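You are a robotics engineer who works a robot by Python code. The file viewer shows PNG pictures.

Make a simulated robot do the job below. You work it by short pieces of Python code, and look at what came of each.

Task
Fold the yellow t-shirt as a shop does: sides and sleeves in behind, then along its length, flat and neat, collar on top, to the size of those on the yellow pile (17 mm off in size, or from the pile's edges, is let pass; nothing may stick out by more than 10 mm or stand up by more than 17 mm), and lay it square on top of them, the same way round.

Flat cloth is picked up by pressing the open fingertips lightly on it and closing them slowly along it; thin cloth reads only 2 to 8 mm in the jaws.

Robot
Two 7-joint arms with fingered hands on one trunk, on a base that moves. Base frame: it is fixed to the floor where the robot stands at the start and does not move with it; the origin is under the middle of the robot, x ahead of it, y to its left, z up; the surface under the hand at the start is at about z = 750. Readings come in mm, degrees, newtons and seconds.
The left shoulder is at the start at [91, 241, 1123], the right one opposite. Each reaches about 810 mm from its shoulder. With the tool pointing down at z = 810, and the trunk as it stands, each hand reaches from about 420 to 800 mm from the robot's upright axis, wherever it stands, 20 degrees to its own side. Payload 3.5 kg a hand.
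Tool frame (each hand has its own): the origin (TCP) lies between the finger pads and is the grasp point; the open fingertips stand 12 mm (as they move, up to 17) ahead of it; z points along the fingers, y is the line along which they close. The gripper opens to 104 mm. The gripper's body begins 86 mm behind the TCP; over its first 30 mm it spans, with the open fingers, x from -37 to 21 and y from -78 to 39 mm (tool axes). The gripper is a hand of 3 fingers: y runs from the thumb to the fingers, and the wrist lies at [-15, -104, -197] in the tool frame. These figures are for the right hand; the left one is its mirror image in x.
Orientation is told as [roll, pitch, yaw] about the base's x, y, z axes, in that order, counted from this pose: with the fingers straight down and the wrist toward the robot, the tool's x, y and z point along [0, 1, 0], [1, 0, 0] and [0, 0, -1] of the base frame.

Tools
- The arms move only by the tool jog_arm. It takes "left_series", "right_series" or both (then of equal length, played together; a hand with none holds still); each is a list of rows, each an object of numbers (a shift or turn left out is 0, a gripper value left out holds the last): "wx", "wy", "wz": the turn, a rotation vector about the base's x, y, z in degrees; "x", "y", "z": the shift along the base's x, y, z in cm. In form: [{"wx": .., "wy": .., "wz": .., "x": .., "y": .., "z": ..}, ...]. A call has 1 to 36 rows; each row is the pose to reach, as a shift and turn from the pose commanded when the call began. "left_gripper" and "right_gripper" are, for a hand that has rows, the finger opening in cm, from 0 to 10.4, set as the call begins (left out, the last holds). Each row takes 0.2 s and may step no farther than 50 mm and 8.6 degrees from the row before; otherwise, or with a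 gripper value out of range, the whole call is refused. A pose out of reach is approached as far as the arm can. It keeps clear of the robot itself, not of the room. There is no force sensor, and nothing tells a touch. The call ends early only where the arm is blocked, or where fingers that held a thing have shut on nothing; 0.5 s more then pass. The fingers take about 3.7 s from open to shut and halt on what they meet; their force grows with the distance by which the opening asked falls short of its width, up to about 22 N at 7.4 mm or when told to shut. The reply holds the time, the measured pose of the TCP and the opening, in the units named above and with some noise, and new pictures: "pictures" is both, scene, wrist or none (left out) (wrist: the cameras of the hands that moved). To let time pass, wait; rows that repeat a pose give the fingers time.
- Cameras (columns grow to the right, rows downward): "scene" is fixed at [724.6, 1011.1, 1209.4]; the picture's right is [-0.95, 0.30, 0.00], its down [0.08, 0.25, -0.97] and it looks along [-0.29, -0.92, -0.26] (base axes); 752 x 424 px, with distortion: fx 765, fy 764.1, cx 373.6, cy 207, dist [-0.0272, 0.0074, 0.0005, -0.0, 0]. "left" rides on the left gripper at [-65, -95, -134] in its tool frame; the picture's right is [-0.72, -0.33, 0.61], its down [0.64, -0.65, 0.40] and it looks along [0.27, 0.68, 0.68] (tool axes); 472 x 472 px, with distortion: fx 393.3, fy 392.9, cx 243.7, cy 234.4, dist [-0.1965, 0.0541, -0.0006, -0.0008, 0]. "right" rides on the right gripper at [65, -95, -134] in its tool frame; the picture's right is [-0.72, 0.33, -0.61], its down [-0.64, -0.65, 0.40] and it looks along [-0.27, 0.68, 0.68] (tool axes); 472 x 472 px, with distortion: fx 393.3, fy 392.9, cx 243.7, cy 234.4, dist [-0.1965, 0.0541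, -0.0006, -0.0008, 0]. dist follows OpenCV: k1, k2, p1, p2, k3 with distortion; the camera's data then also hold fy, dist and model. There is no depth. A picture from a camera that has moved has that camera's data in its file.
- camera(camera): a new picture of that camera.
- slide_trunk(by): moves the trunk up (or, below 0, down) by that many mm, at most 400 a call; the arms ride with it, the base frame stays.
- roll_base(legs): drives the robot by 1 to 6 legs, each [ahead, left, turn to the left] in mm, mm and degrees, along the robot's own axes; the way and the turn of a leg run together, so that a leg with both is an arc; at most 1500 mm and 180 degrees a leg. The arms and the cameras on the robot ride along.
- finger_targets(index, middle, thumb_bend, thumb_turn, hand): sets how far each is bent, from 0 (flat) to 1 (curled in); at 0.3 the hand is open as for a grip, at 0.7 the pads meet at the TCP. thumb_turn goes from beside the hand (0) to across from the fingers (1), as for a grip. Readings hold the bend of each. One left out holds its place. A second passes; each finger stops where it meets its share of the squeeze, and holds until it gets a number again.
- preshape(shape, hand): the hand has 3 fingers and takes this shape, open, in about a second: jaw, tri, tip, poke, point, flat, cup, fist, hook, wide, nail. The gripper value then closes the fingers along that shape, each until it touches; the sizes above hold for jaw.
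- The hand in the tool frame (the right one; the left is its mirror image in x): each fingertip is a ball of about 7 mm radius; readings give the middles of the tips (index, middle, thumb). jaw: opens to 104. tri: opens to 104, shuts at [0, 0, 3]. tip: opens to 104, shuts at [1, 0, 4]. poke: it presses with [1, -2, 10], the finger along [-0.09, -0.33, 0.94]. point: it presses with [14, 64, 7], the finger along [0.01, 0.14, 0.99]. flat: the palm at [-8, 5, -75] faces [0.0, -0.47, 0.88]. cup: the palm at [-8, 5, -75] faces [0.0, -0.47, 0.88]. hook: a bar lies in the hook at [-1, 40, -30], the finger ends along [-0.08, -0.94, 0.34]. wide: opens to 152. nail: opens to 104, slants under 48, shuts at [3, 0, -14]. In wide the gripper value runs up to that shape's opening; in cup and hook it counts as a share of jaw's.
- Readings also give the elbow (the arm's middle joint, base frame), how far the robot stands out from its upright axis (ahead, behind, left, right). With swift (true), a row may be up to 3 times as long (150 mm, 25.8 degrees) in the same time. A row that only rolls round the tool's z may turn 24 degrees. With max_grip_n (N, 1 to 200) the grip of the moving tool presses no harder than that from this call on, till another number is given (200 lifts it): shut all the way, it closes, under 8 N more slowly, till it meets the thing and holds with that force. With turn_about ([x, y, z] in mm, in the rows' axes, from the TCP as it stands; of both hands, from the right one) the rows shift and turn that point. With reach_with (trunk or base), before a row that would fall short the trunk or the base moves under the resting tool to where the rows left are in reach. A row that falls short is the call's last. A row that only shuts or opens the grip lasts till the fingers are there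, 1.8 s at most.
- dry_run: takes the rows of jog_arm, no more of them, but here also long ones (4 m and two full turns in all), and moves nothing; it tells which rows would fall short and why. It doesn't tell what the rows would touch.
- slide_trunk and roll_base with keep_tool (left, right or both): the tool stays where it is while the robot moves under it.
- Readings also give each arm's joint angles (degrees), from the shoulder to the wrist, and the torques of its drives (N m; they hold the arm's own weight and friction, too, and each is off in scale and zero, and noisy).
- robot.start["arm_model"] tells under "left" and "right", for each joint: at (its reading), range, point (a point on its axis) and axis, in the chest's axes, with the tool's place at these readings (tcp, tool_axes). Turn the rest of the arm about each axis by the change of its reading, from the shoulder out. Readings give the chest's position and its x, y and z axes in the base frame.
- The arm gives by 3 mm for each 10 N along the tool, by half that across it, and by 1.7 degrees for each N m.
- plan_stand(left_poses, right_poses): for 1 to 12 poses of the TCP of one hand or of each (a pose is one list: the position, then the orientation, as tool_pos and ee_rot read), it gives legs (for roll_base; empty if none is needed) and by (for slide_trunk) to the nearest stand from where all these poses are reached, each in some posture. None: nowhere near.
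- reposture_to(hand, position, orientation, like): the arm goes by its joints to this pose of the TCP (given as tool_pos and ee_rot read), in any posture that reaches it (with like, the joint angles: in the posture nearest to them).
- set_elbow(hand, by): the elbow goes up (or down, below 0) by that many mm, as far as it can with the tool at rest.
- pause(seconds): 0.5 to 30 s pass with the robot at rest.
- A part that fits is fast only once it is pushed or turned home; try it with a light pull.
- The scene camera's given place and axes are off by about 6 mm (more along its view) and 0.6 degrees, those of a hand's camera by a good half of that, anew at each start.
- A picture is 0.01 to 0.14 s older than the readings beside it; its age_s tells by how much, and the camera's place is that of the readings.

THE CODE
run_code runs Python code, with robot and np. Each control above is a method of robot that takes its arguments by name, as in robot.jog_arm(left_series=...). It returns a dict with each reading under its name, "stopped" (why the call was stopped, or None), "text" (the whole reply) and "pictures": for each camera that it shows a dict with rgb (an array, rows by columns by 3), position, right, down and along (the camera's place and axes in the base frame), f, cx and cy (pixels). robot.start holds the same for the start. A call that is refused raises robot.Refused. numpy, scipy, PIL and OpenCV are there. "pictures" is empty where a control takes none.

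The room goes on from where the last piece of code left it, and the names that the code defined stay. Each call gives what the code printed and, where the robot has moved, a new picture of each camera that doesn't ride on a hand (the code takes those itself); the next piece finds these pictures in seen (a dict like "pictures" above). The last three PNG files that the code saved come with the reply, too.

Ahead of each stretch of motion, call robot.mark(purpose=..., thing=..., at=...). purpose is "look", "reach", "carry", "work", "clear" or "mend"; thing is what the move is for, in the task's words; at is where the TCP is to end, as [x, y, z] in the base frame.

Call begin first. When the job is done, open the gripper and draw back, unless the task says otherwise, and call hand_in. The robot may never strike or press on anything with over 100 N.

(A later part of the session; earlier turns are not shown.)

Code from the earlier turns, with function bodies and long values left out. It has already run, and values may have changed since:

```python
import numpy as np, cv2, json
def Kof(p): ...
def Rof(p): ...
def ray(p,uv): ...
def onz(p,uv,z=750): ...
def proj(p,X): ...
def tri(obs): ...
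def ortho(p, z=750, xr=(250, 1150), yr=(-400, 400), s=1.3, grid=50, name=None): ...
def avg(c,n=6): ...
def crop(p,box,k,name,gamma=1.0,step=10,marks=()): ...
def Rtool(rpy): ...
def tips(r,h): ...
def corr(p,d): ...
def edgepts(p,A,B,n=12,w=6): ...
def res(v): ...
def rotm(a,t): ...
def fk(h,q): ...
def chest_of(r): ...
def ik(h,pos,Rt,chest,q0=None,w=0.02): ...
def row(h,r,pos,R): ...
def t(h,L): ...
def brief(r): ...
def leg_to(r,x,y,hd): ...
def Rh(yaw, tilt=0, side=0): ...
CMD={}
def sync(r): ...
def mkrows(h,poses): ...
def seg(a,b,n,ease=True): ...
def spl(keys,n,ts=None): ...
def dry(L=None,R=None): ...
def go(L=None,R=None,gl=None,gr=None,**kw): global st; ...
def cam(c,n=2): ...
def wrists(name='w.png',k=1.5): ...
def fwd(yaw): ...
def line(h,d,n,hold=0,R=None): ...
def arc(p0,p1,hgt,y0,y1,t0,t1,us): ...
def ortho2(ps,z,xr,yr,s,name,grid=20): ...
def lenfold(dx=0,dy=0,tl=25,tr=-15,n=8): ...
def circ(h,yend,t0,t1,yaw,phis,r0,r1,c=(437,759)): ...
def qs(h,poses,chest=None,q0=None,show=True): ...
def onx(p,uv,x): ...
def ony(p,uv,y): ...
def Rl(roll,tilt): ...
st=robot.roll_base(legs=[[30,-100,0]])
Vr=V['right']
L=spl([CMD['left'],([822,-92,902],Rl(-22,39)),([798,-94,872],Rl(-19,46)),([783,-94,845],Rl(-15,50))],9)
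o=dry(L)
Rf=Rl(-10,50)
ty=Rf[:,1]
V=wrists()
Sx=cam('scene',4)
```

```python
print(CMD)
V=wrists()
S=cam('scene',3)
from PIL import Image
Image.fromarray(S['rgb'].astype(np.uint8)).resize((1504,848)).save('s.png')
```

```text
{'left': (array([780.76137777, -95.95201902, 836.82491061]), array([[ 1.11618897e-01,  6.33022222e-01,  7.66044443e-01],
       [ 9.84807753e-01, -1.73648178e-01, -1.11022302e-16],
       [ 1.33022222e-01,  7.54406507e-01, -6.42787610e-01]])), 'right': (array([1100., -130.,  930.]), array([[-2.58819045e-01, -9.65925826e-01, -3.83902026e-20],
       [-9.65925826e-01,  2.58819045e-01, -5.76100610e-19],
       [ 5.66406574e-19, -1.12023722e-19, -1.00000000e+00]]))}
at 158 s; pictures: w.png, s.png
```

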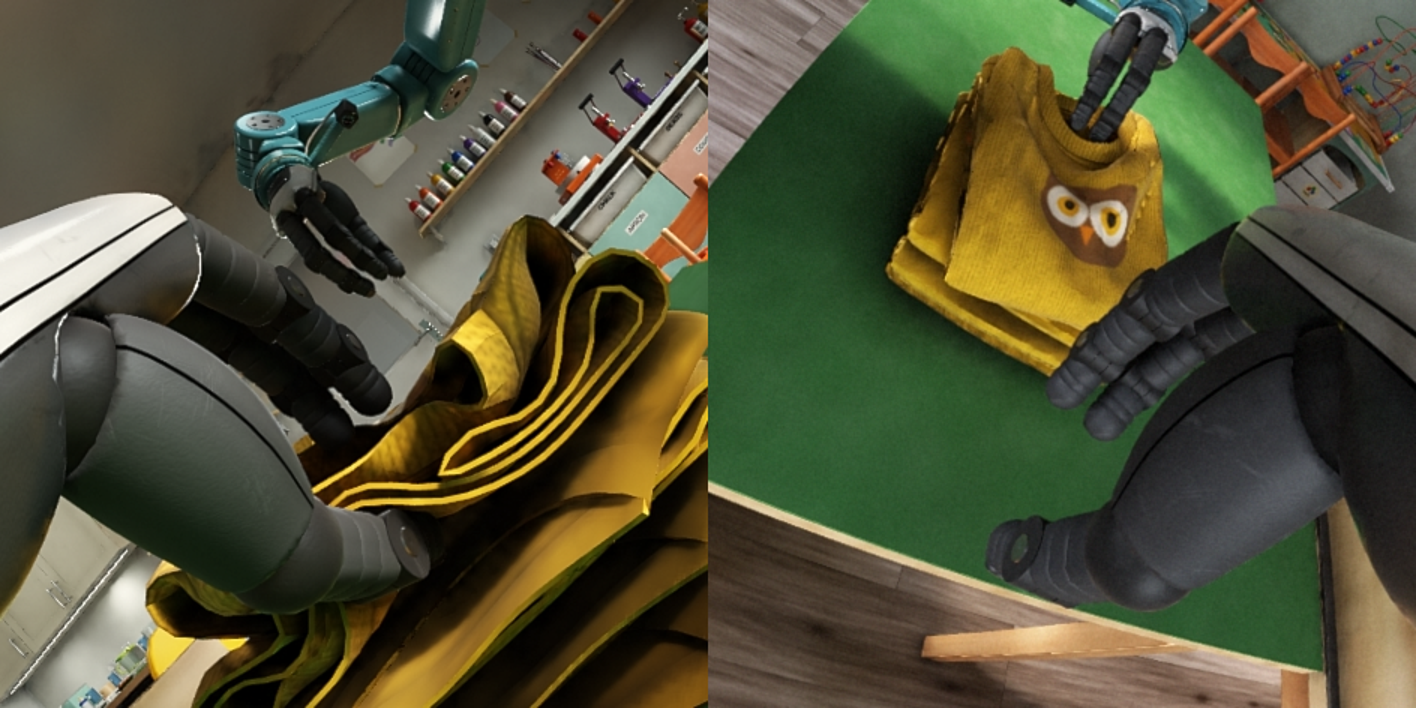

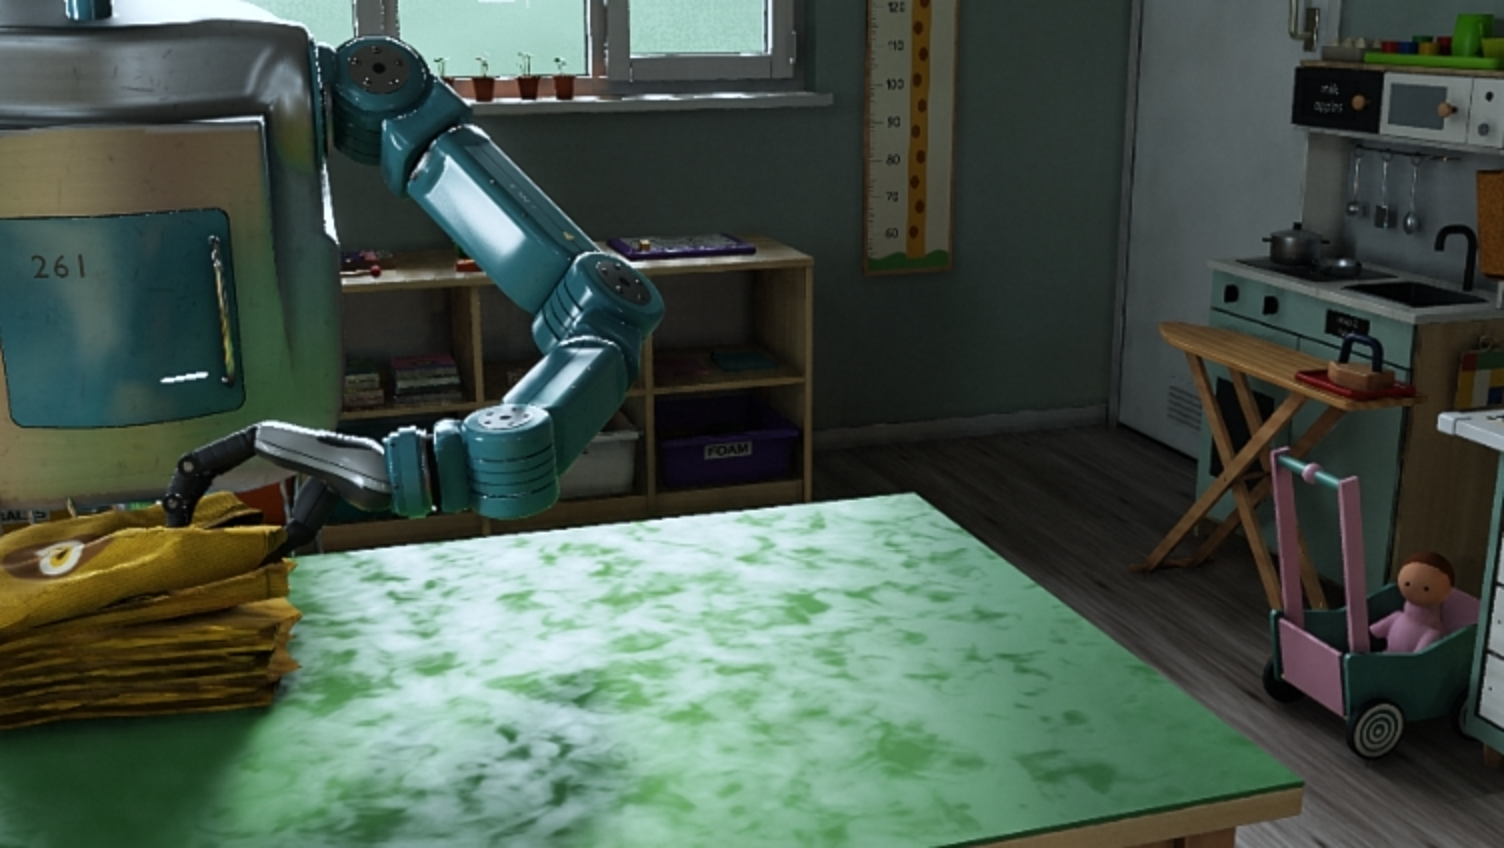

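```python
robot.mark(purpose='clear',thing='yellow t-shirt',at=[690,-90,845])
a=CMD['left']
L=spl([a,(a[0]+np.array([-22,1,3]),a[1]),(a[0]+np.array([-60,3,5]),a[1]),(np.array([690,-90,845.]),a[1])],8)
o=dry(L,None)
if 'every row' in o['text']:
    go(L,None,gl=48)
V=wrists()
S=cam('scene',3)
crop(S,(0,200,220,400),6,'s.png',0.7,20)
```

```text
every row is in reach
left fingertips at the last pose, as now bent (base frame): [[708.0, -100.0, 860.0], [709.0, -84.0, 862.0], [676.0, -86.0, 824.0]]
t 159.5; stopped None; left_tool_pos [689.8, -90.3, 845.1]; left_ee_rot [11.6, -48.9, -15.3]; left_opening 46.7; right_tool_pos [1100.9, -129.9, 929.8]; right_ee_rot [-0.1, 0.1, 165.1]; right_opening 38.9; robot x, y, heading [860.2, -565.6, 90.8]; chest position [855.9, -495.4, 1128.1]; 
  left err [-0.2 -0.3  0.1] tips [[712.0, -101.5, 865.0], [713.4, -84.8, 868.2], [670.8, -84.5, 818.9]] tool [[-5.9, 31.0, 4.2], [11.1, 31.4, 3.2], [0.1, -32.8, 2.3]] q [49.5, 44.2, -47.6, 73.1, 144.8, -78.7, -105.9]
at 160 s; pictures: scene, w.png, s.png
```

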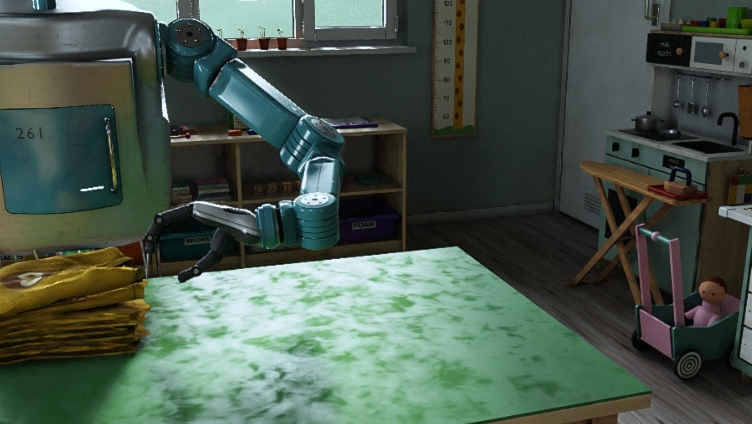

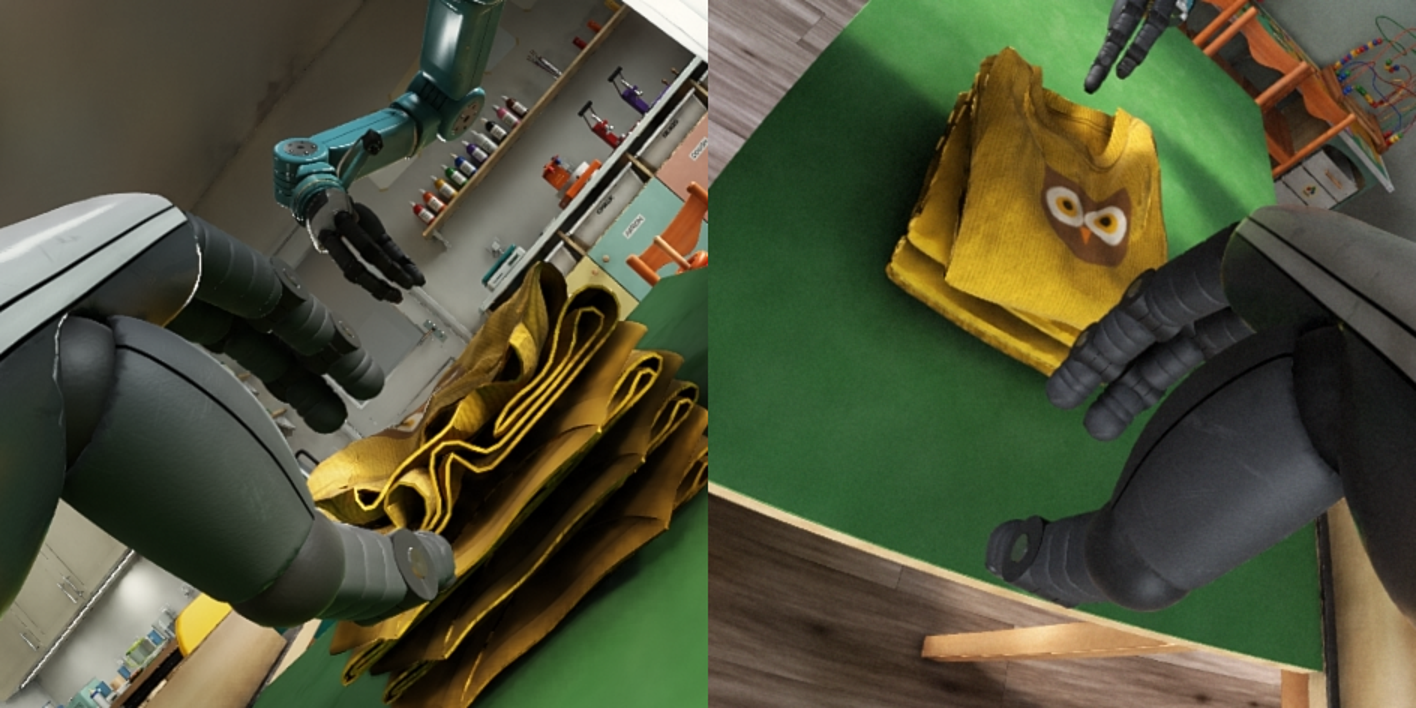

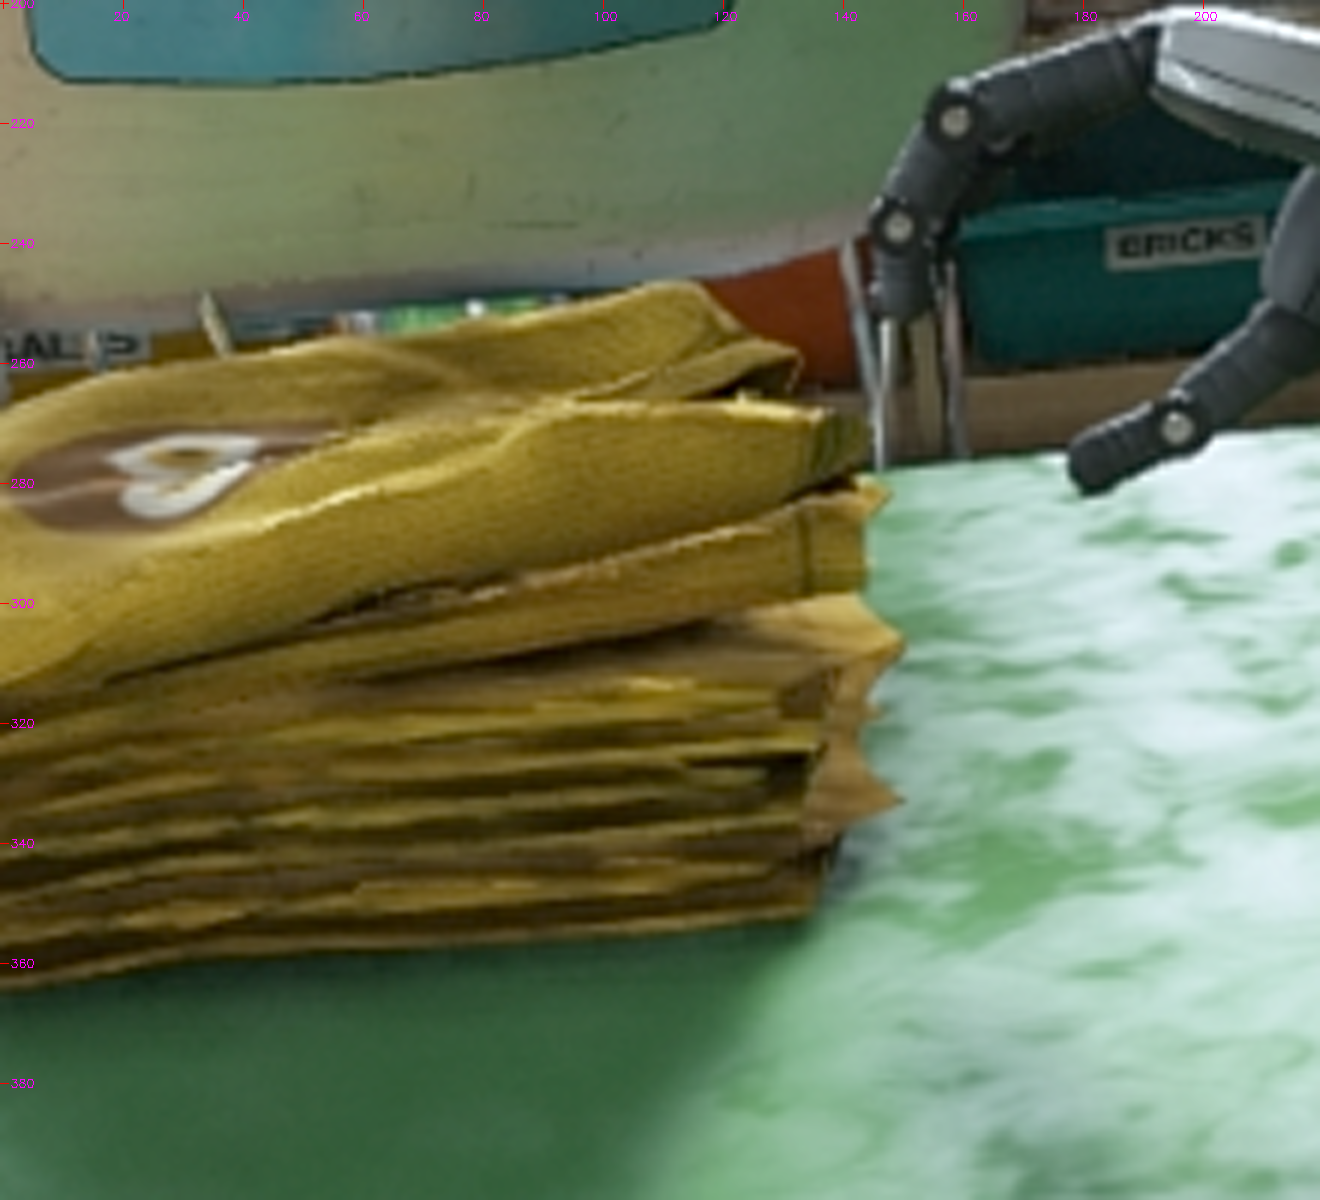

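```python
Vl=cam('left',4); Vr=cam('right',4)
V0={'left':Vl,'right':Vr,'scene':S}
crop(Vl,(180,160,472,472),4,'a.png',0.7,20)
crop(Vr,(100,10,330,270),5,'b.png',0.8,20)
def planeview(p,axis,val,ar,br,s,name,grid=10,gamma=0.7):
    # axis x: horizontal = y (descending -> view from -x), vertical z
    A=np.arange(ar[0],ar[1],1/s*np.sign(ar[1]-ar[0])); B=np.arange(br[1],br[0],-1/s)
    AA,BB=np.meshgrid(A,B)
    P=np.stack([np.full_like(AA,val),AA,BB],-1) if axis=='x' else np.stack([AA,np.full_like(AA,val),BB],-1)
    uv=np.array(proj(p,P.reshape(-1,3))).reshape(AA.shape+(2,)).astype(np.float32)
    im=cv2.remap(p['rgb'].astype(np.uint8),uv[...,0],uv[...,1],cv2.INTER_CUBIC)
    im=(255*(im/255.)**gamma).astype(np.uint8); ov=im.copy(); H,W=im.shape[:2]
    lo,hi=min(ar),max(ar)
    for a in range(int(np.ceil(lo/grid))*grid,int(hi)+1,grid):
        c=int(round(abs(a-ar[0])*s)); cv2.line(ov,(c,0),(c,H),(0,0,255),1)
    for b in range(int(np.ceil(br[0]/grid))*grid,int(br[1])+1,grid):
        r=int(round((br[1]-b)*s)); cv2.line(ov,(0,r),(W,r),(0,0,255),1)
    im=cv2.addWeighted(im,0.75,ov,0.25,0)
    for a in range(int(np.ceil(lo/(2*grid)))*2*grid,int(hi)+1,2*grid): cv2.putText(im,str(a),(int(round(abs(a-ar[0])*s))-12,12),0,0.45,(255,255,255),1)
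    for b in range(int(np.ceil(br[0]/grid))*grid,int(br[1])+1,grid): cv2.putText(im,str(b),(2,int(round((br[1]-b)*s))+4),0,0.45,(255,255,255),1)
    if name: Image.fromarray(im).save(name)
    return im
planeview(Vl,'x',728,(30,-200),(740,880),6,'c.png')
print(Vl['position'],Vr['position'])
```

```text
[ 527.45856684 -135.58631644  850.21753526] [1174.09183997 -214.51725702 1063.93788138]
at 160 s; pictures: a.png, b.png, c.png
```

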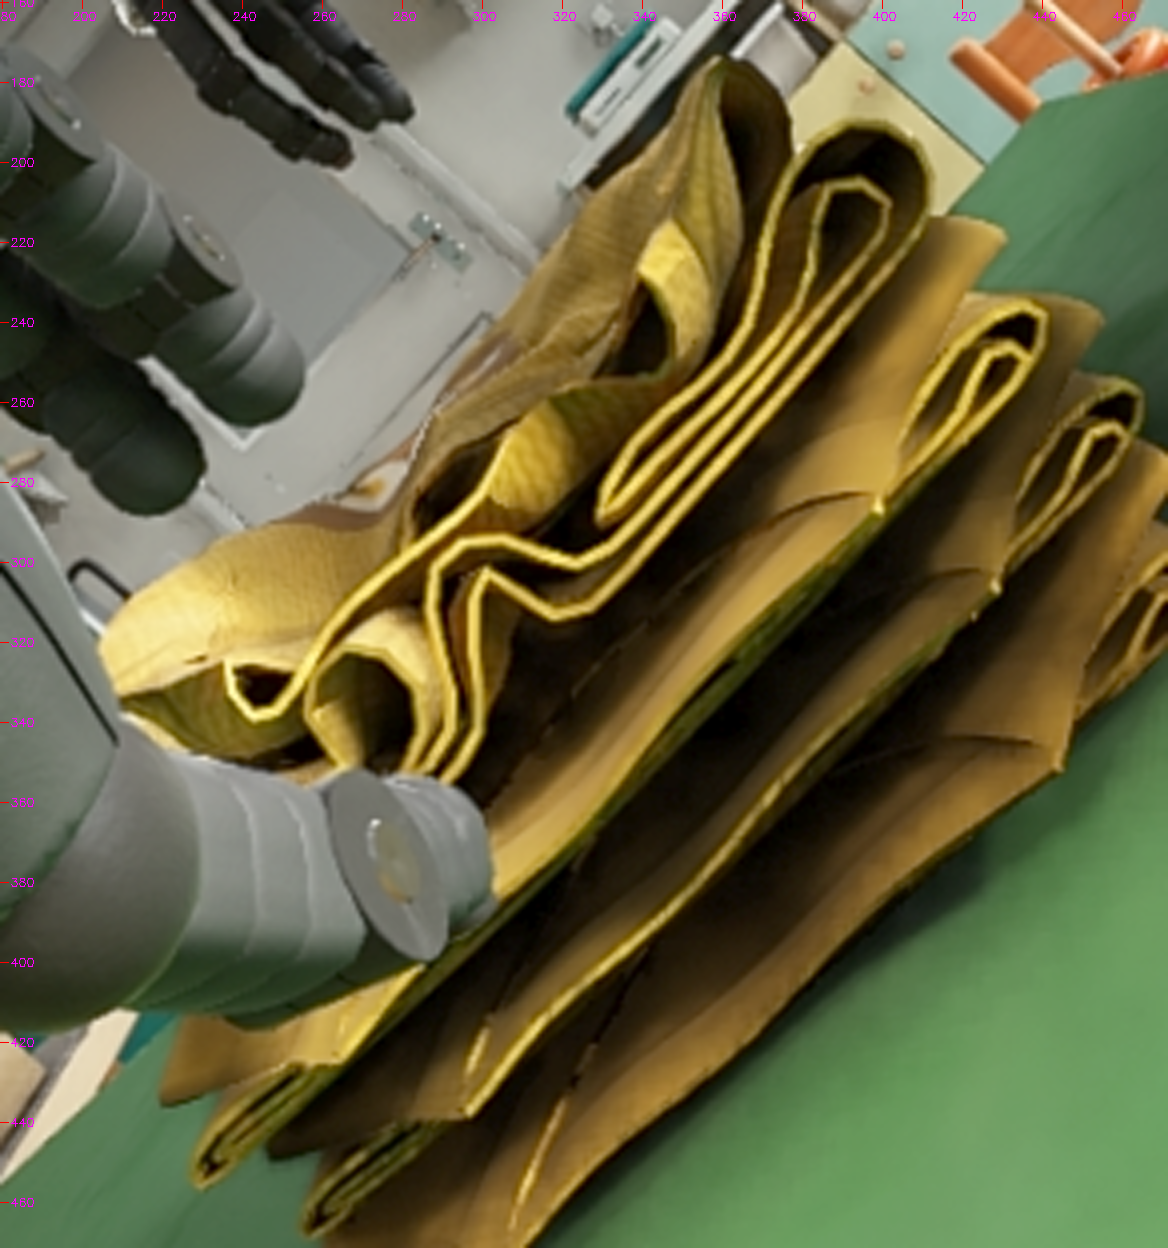

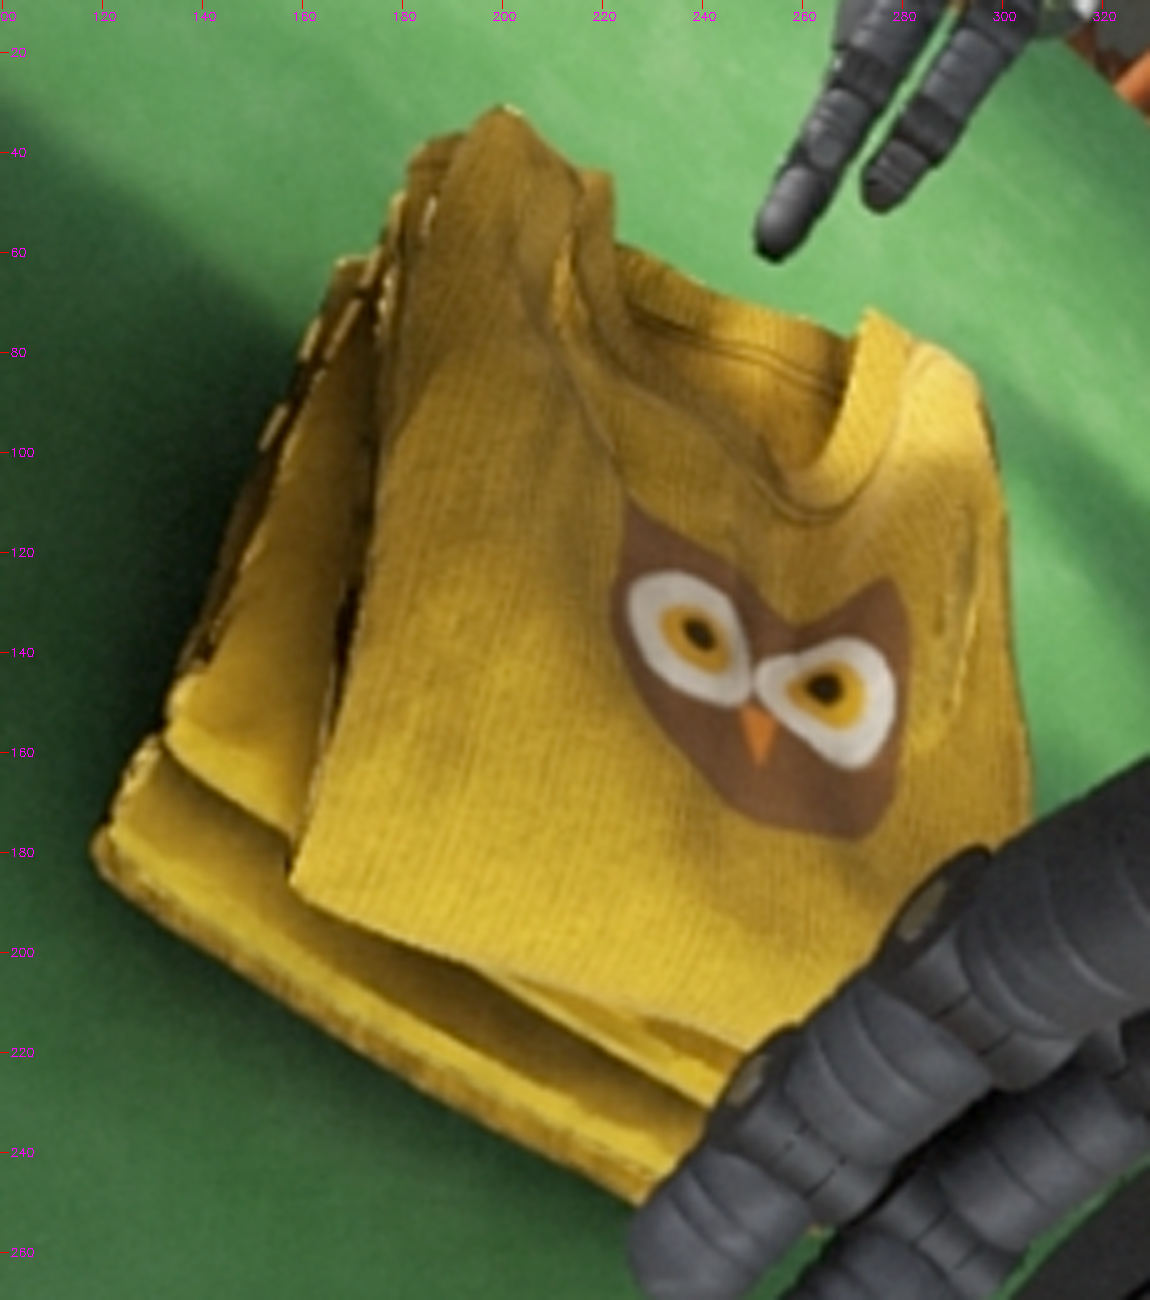

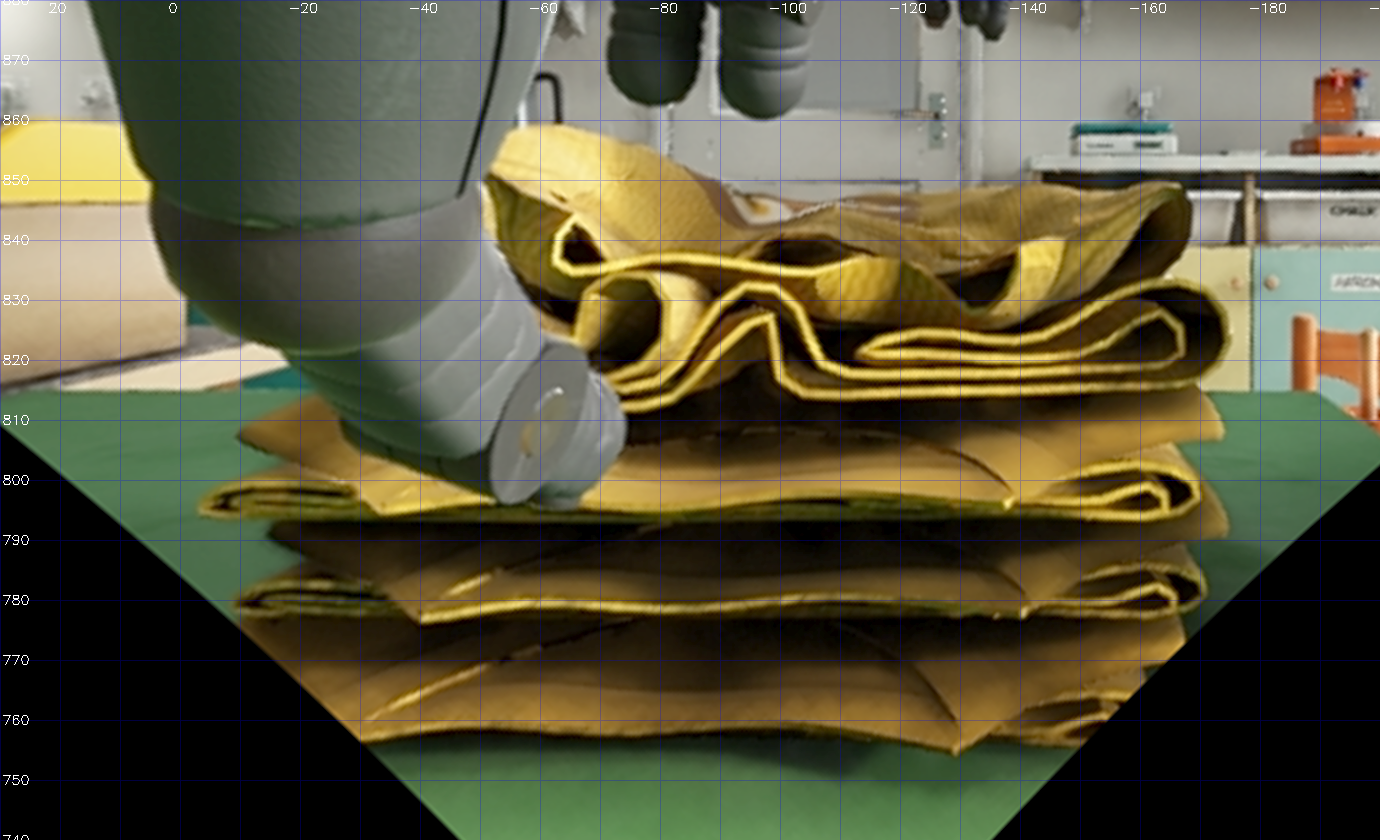

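```python
print('eye near',tri([(Vr,(239.5,136.5)),(S,(30,275.7))]))
print('beak',tri([(Vr,(251,162)),(S,(4,283))]))
print('far collar tip',tri([(Vr,(273,72)),(Vl,(236,326)),(S,(143,270))]))
print('near collar tip',tri([(Vr,(221.5,44)),(Vl,(340,227))]))
print('near shoulder',tri([(Vr,(201,31)),(Vl,(359,175))]))
print('near hem',tri([(Vr,(186,38)),(Vl,(405,195))]))
for z in (806,812,818,824): print(z,'lower far edge',onz(S,(143,298),z).round(0),onz(S,(70,312),z).round(0),onz(S,(2,324),z).round(0))
for y in (0,-15,-30,-45): print(y,'lower top',ony(S,(143,283),y).round(0),'upper bottom',ony(S,(135,281),y).round(0),ony(S,(70,297),y).round(0),ony(S,(2,314),y).round(0),'ridge',ony(S,(135,268),y).round(0),ony(S,(92,267),y).round(0),ony(S,(55,283),y).round(0))
ortho2([Vr],812,(690,990),(-220,40),3,'a.png')
ortho2([Vr],840,(690,990),(-220,40),3,'b.png')
planeview(S,'y',-20,(940,690),(740,900),5,'c.png')
```

```text
eye near (array([877.78442825, -94.83617574, 842.18892159]), [2.4, 2.4])
beak (array([906.82929954, -77.83234355, 843.35278656]), [5.6, 5.6])
far collar tip (array([725.30524244, -67.11972962, 843.53756113]), [2.3, 0.9, 2.3])
near collar tip (array([ 735.17287861, -141.22913029,  837.97920601]), [0.9, 0.9])
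near shoulder (array([ 760.67474052, -171.95325971,  848.5584911 ]), [0.9, 0.9])
near hem (array([ 747.2310909 , -178.8511461 ,  822.65671697]), [1.5, 1.5])
806 lower far edge [730. -50. 806.] [826. -27. 806.] [908. -11. 806.]
812 lower far edge [730. -34. 812.] [824. -12. 812.] [906.   4. 812.]
818 lower far edge [730. -18. 818.] [822.   4. 818.] [903.  19. 818.]
824 lower far edge [729.  -3. 824.] [821.  19. 824.] [900.  34. 824.]
0 lower top [728.   0. 846.] upper bottom [738.   0. 850.] [821.   0. 837.] [905.   0. 824.] ridge [736.   0. 869.] [790.   0. 876.] [837.   0. 859.]
-15 lower top [728. -15. 841.] upper bottom [738. -15. 845.] [822. -15. 832.] [907. -15. 818.] ridge [736. -15. 864.] [791. -15. 871.] [839. -15. 854.]
-30 lower top [728. -30. 836.] upper bottom [738. -30. 840.] [824. -30. 826.] [910. -30. 813.] ridge [737. -30. 858.] [792. -30. 866.] [840. -30. 848.]
-45 lower top [728. -45. 830.] upper bottom [739. -45. 834.] [825. -45. 821.] [913. -45. 807.] ridge [737. -45. 853.] [793. -45. 861.] [842. -45. 843.]
at 160 s; pictures: a.png, b.png, c.png
```

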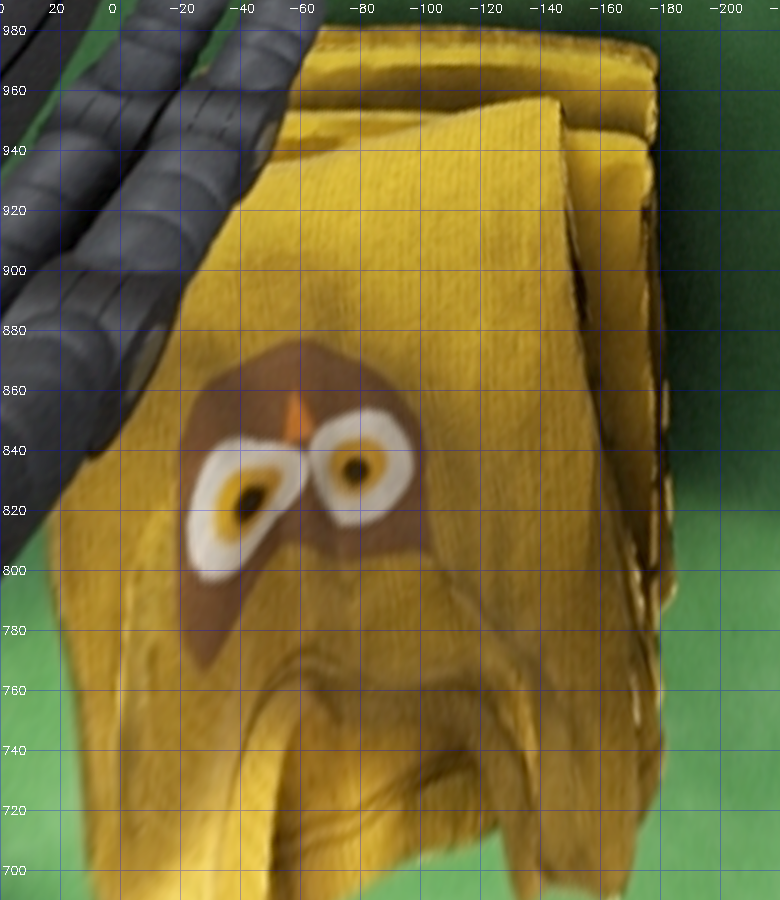

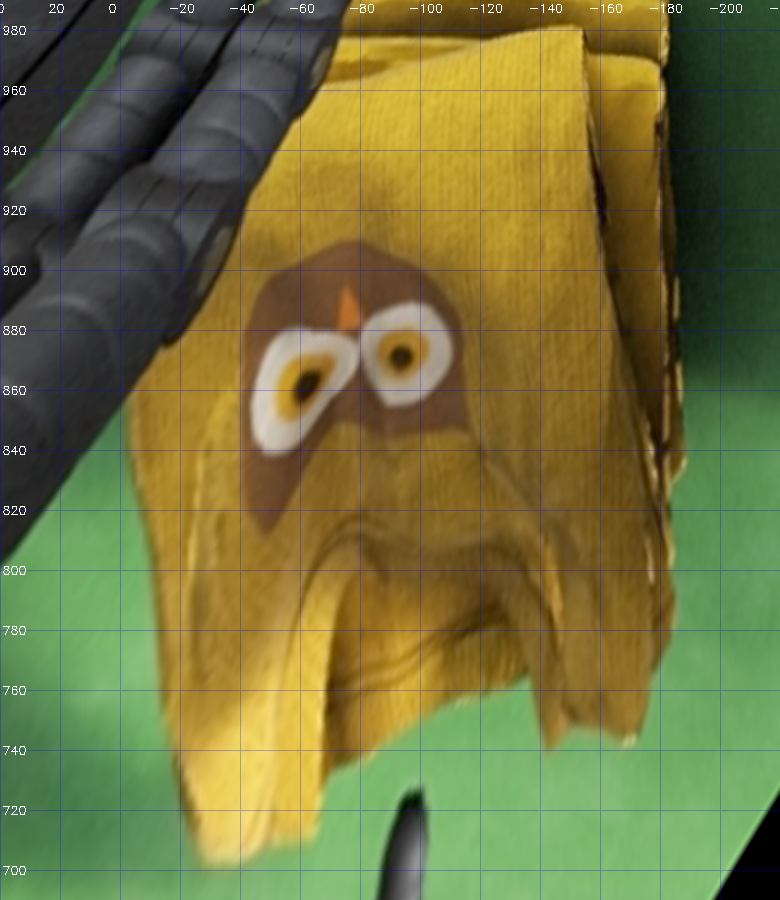

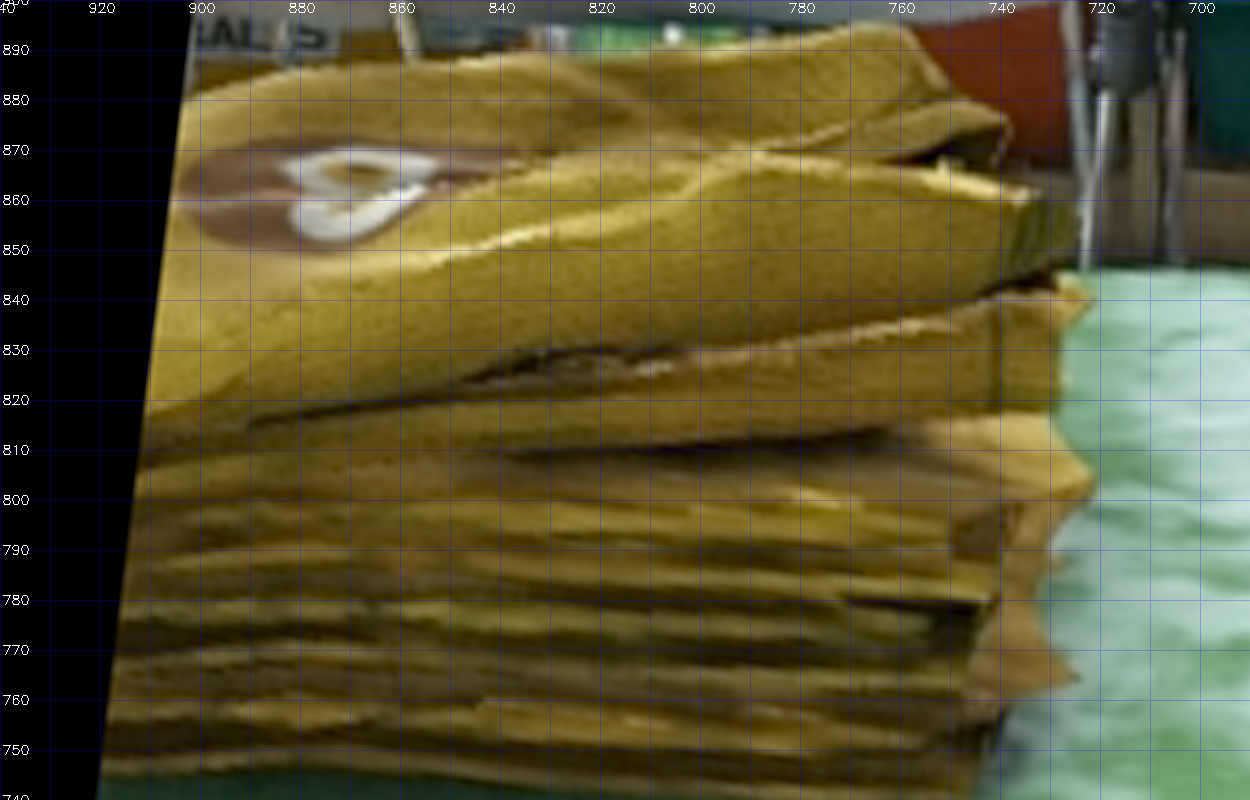

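```python
print({k:st[k] for k in ('t','left_tool_pos','right_tool_pos')})
th=9.5
aL=CMD['left']; aR=CMD['right']
hL=(np.array([849,-132,905.]),Rh(th,1.5)); hR=(np.array([833,-45,905.]),Rh(180+th,1.5))
L=spl([aL,(np.array([692,-95,895.]),Rl(-6,40)),(np.array([745,-122,918.]),Rh(2,20)),hL],13,ts=[0,3,6.5,13])
R=spl([aR,(np.array([1010,-62,928.]),Rh(175,0)),hR],13,ts=[0,5,13])
o=dry(L,R)
print([ (p[0].round(0).tolist()) for p in L])
```

```text
{'t': 159.5, 'left_tool_pos': [689.8, -90.3, 845.1], 'right_tool_pos': [1100.9, -129.9, 929.8]}
every row is in reach
left fingertips at the last pose, as now bent (base frame): [[881.0, -133.0, 902.0], [878.0, -116.0, 902.0], [817.0, -138.0, 901.0]]
right fingertips at the last pose, as now bent (base frame): [[807.0, -56.0, 902.0], [804.0, -39.0, 902.0], [861.0, -40.0, 901.0]]
[[690.0, -90.0, 859.0], [691.0, -92.0, 875.0], [691.0, -94.0, 890.0], [695.0, -98.0, 900.0], [712.0, -108.0, 910.0], [735.0, -119.0, 917.0], [754.0, -124.0, 918.0], [773.0, -126.0, 918.0], [791.0, -129.0, 917.0], [808.0, -130.0, 915.0], [824.0, -131.0, 912.0], [838.0, -132.0, 909.0], [849.0, -132.0, 905.0]]
at 160 s; pictures: scene
```

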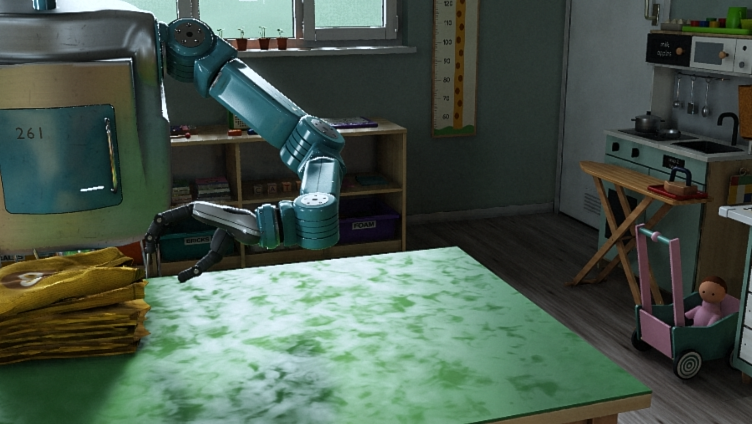

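```python
robot.mark(purpose='reach',thing='yellow t-shirt',at=[849,-132,905])
go(L[:7],R[:7],gl=104,gr=104)
V1={c:cam(c,3) for c in('left','right')}
Image.fromarray(np.hstack([V1['left']['rgb'],V1['right']['rgb']]).astype(np.uint8)).resize((1416,708),Image.BICUBIC).save('w.png')
ortho2([V1['left'],V1['right']],815,(690,990),(-220,40),2.8,'a.png')
```

```text
t 161.4; stopped None; left_tool_pos [754.1, -124.4, 917.7]; left_ee_rot [-0.2, -18.1, 2.8]; left_opening 98.0; right_tool_pos [968.2, -55.1, 925.0]; right_ee_rot [0.2, -0.2, 178.8]; right_opening 97.1; robot x, y, heading [860.2, -565.7, 90.8]; chest position [856.0, -495.6, 1128.2]; 
  left err [-0.2 -0.8 -0.3] tips [[809.0, -128.1, 930.7], [812.3, -110.5, 932.6], [697.1, -127.5, 897.8]] tool [[-6.4, 56.0, 4.7], [11.1, 60.5, 4.1], [-0.3, -60.4, 1.2]] q [71.1, 52.8, -61.9, 113.2, 108.6, -54.8, -41.9]
  right err [ 0.8 -0.4 -0.1] tips [[911.2, -59.9, 922.5], [908.2, -43.2, 921.4], [1026.7, -56.2, 922.5]] tool [[6.0, 56.9, 2.7], [-10.7, 60.2, 3.8], [-0.1, -58.5, 2.3]] q [88.7, 42.2, -72.5, 96.0, 104.0, -69.8, -38.5]
at 162 s; pictures: scene, w.png, a.png
```

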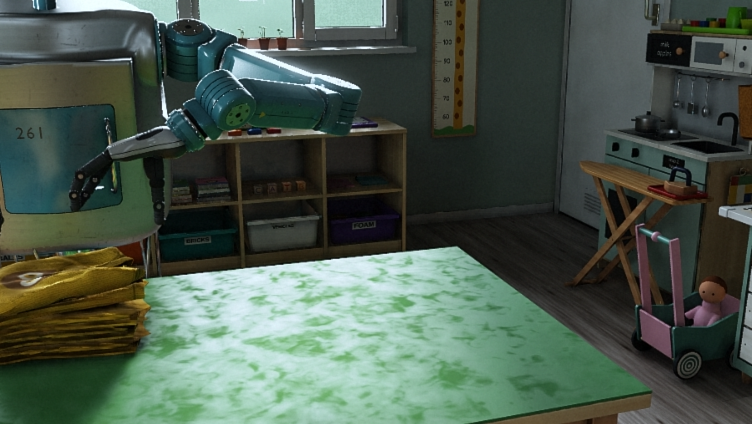

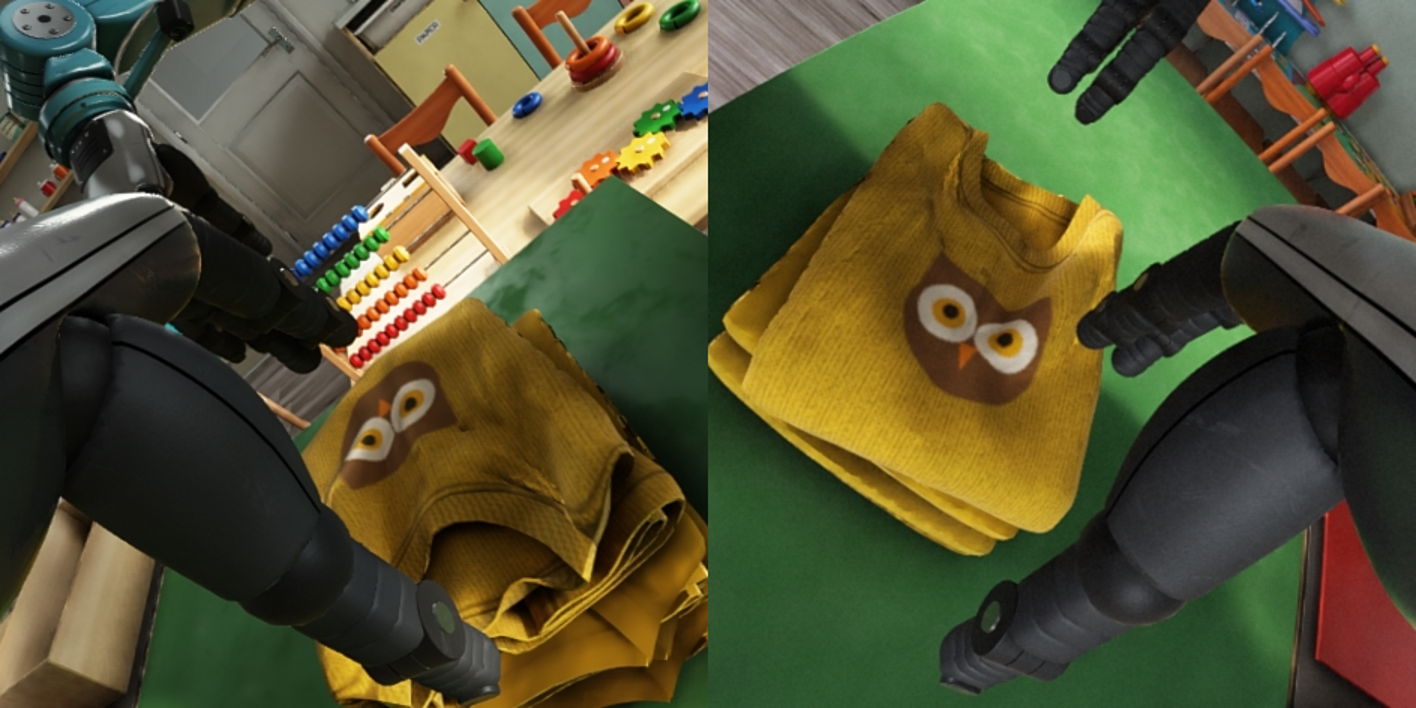

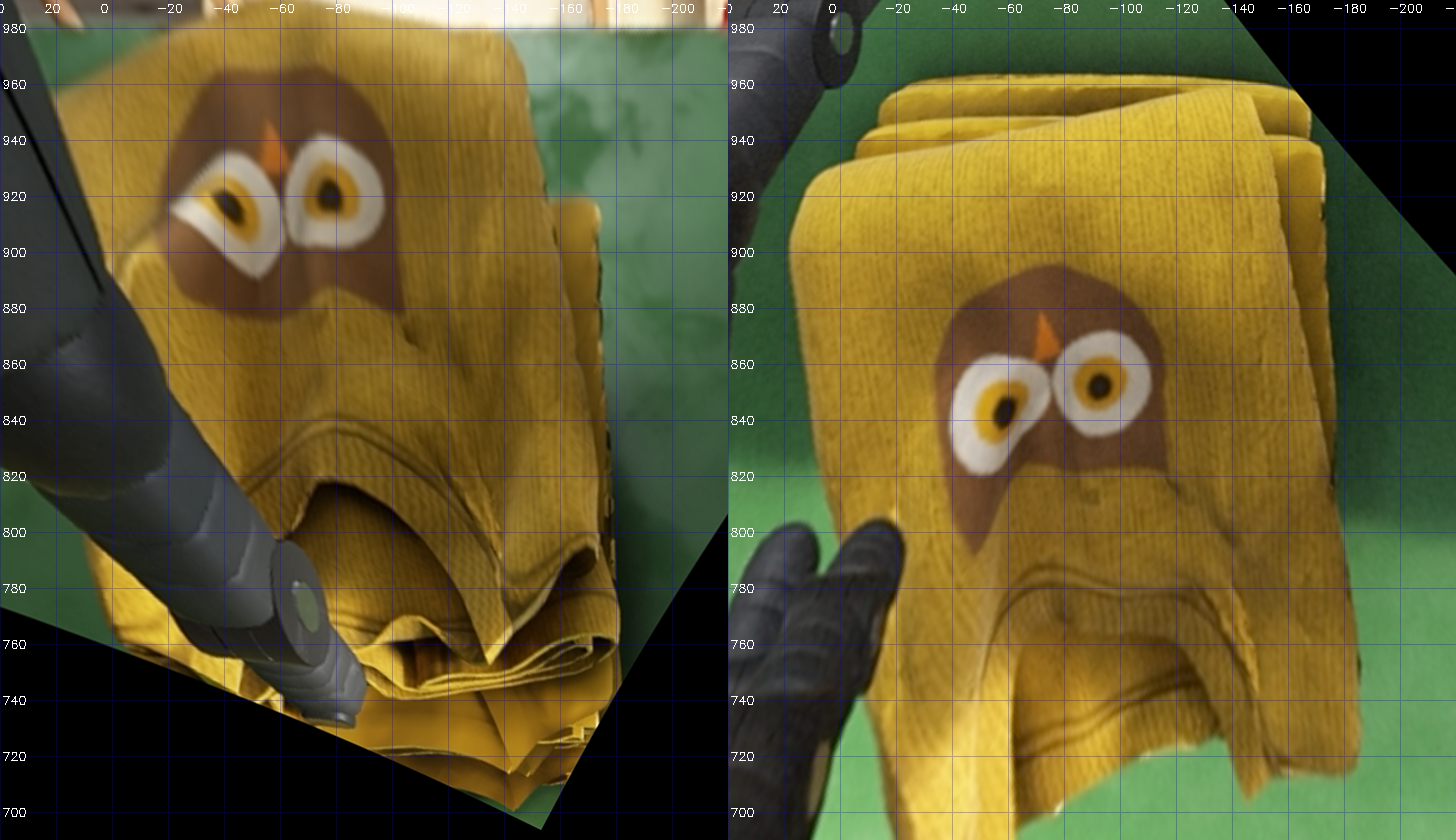

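```python
hL=(np.array([850.5,-134,893.]),Rh(8,1.5)); hR=(np.array([833.5,-37,893.]),Rh(193.7,1.5))
L=spl([CMD['left'],(np.array([812,-131,912.]),Rh(6,7)),hL],6); R=spl([CMD['right'],(np.array([885,-41,914.]),Rh(188,1)),hR],6)
o=dry(L,R)
if 'every row' in o['text']:
    go(L,R)
    try:
        st=robot.preshape(shape='wide',hand='both')
    except robot.Refused as e:
        print(e)
        st=robot.preshape(shape='wide',hand='left'); st=robot.preshape(shape='wide',hand='right')
    brief(st)
    for h in('left','right'): print(h,tips(st,h).round(1).tolist(),st[h+'_fingertips'])
V=wrists()
```

```text
every row is in reach
left fingertips at the last pose, as now bent (base frame): [[907.0, -132.0, 890.0], [908.0, -115.0, 890.0], [791.0, -143.0, 889.0]]
right fingertips at the last pose, as now bent (base frame): [[780.0, -56.0, 891.0], [773.0, -41.0, 890.0], [891.0, -23.0, 889.0]]
t 165.8; stopped None; left_tool_pos [850.5, -134.5, 893.1]; left_ee_rot [0.0, -1.5, 8.0]; left_opening 98.0; right_tool_pos [834.2, -36.8, 892.6]; right_ee_rot [-0.1, -1.4, -166.3]; right_opening 97.1; robot x, y, heading [860.2, -565.6, 90.8]; chest position [856.0, -495.5, 1128.4]; 
  left err [ 0.  -0.5  0.1] tips [[906.9, -133.0, 889.9], [909.0, -115.1, 890.6], [790.8, -143.2, 890.3]] tool [[-6.4, 56.0, 4.7], [11.1, 60.5, 4.1], [-0.3, -60.4, 1.2]] q [83.3, 31.5, -76.0, 112.9, 80.6, -61.4, -5.1]
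  right err [ 0.7  0.2 -0.4] tips [[780.3, -56.1, 891.3], [773.1, -40.7, 890.3], [890.9, -22.9, 888.9]] tool [[6.0, 56.9, 2.7], [-10.7, 60.2, 3.8], [-0.1, -58.5, 2.3]] q [88.2, 15.9, -75.1, 72.1, 104.0, -71.5, -52.3]
no such shape or hand
t 167.8; stopped None; left_tool_pos [850.5, -134.5, 893.0]; left_ee_rot [0.0, -1.5, 7.9]; left_opening 151.1; right_tool_pos [834.1, -36.9, 892.8]; right_ee_rot [0.1, -1.4, -166.4]; right_opening 151.7; robot x, y, heading [860.2, -565.6, 90.8]; chest position [856.0, -495.4, 1128.3]; 
left [[932.9, -129.7, 909.4], [930.3, -112.3, 907.5], [766.8, -145.7, 906.5]] [[-6.6, 82.7, -14.2], [11.0, 82.4, -12.3], [0.4, -84.1, -15.7]]
right [[756.1, -61.9, 908.6], [752.1, -45.8, 907.7], [915.3, -17.2, 904.8]] [[6.0, 82.1, -13.8], [-10.6, 82.1, -12.9], [0.0, -83.2, -14.0]]
at 168 s; pictures: scene, w.png
```

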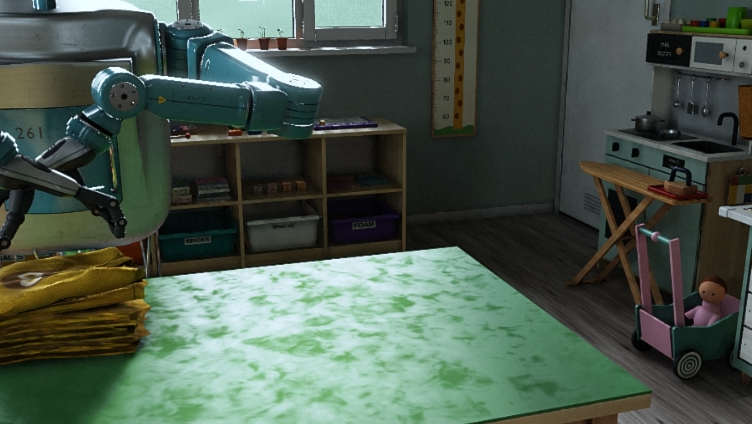

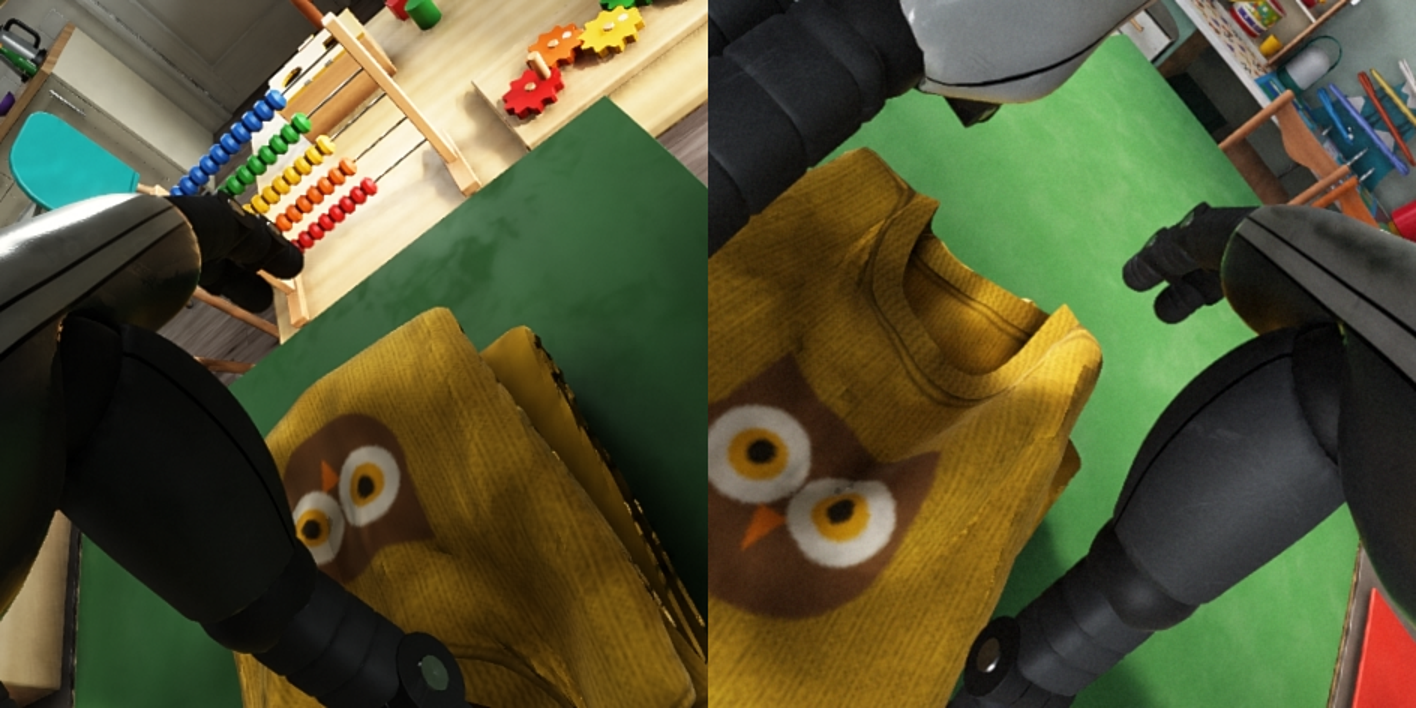

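```python
V2={c:cam(c,3) for c in('left','right')}
ortho2([V2['right'],V1['right']],850,(700,960),(-200,30),3.2,'a.png')
ortho2([V2['left'],V1['right']],822,(720,980),(-200,30),3.2,'b.png')
```

```text
at 168 s; pictures: a.png, b.png
```

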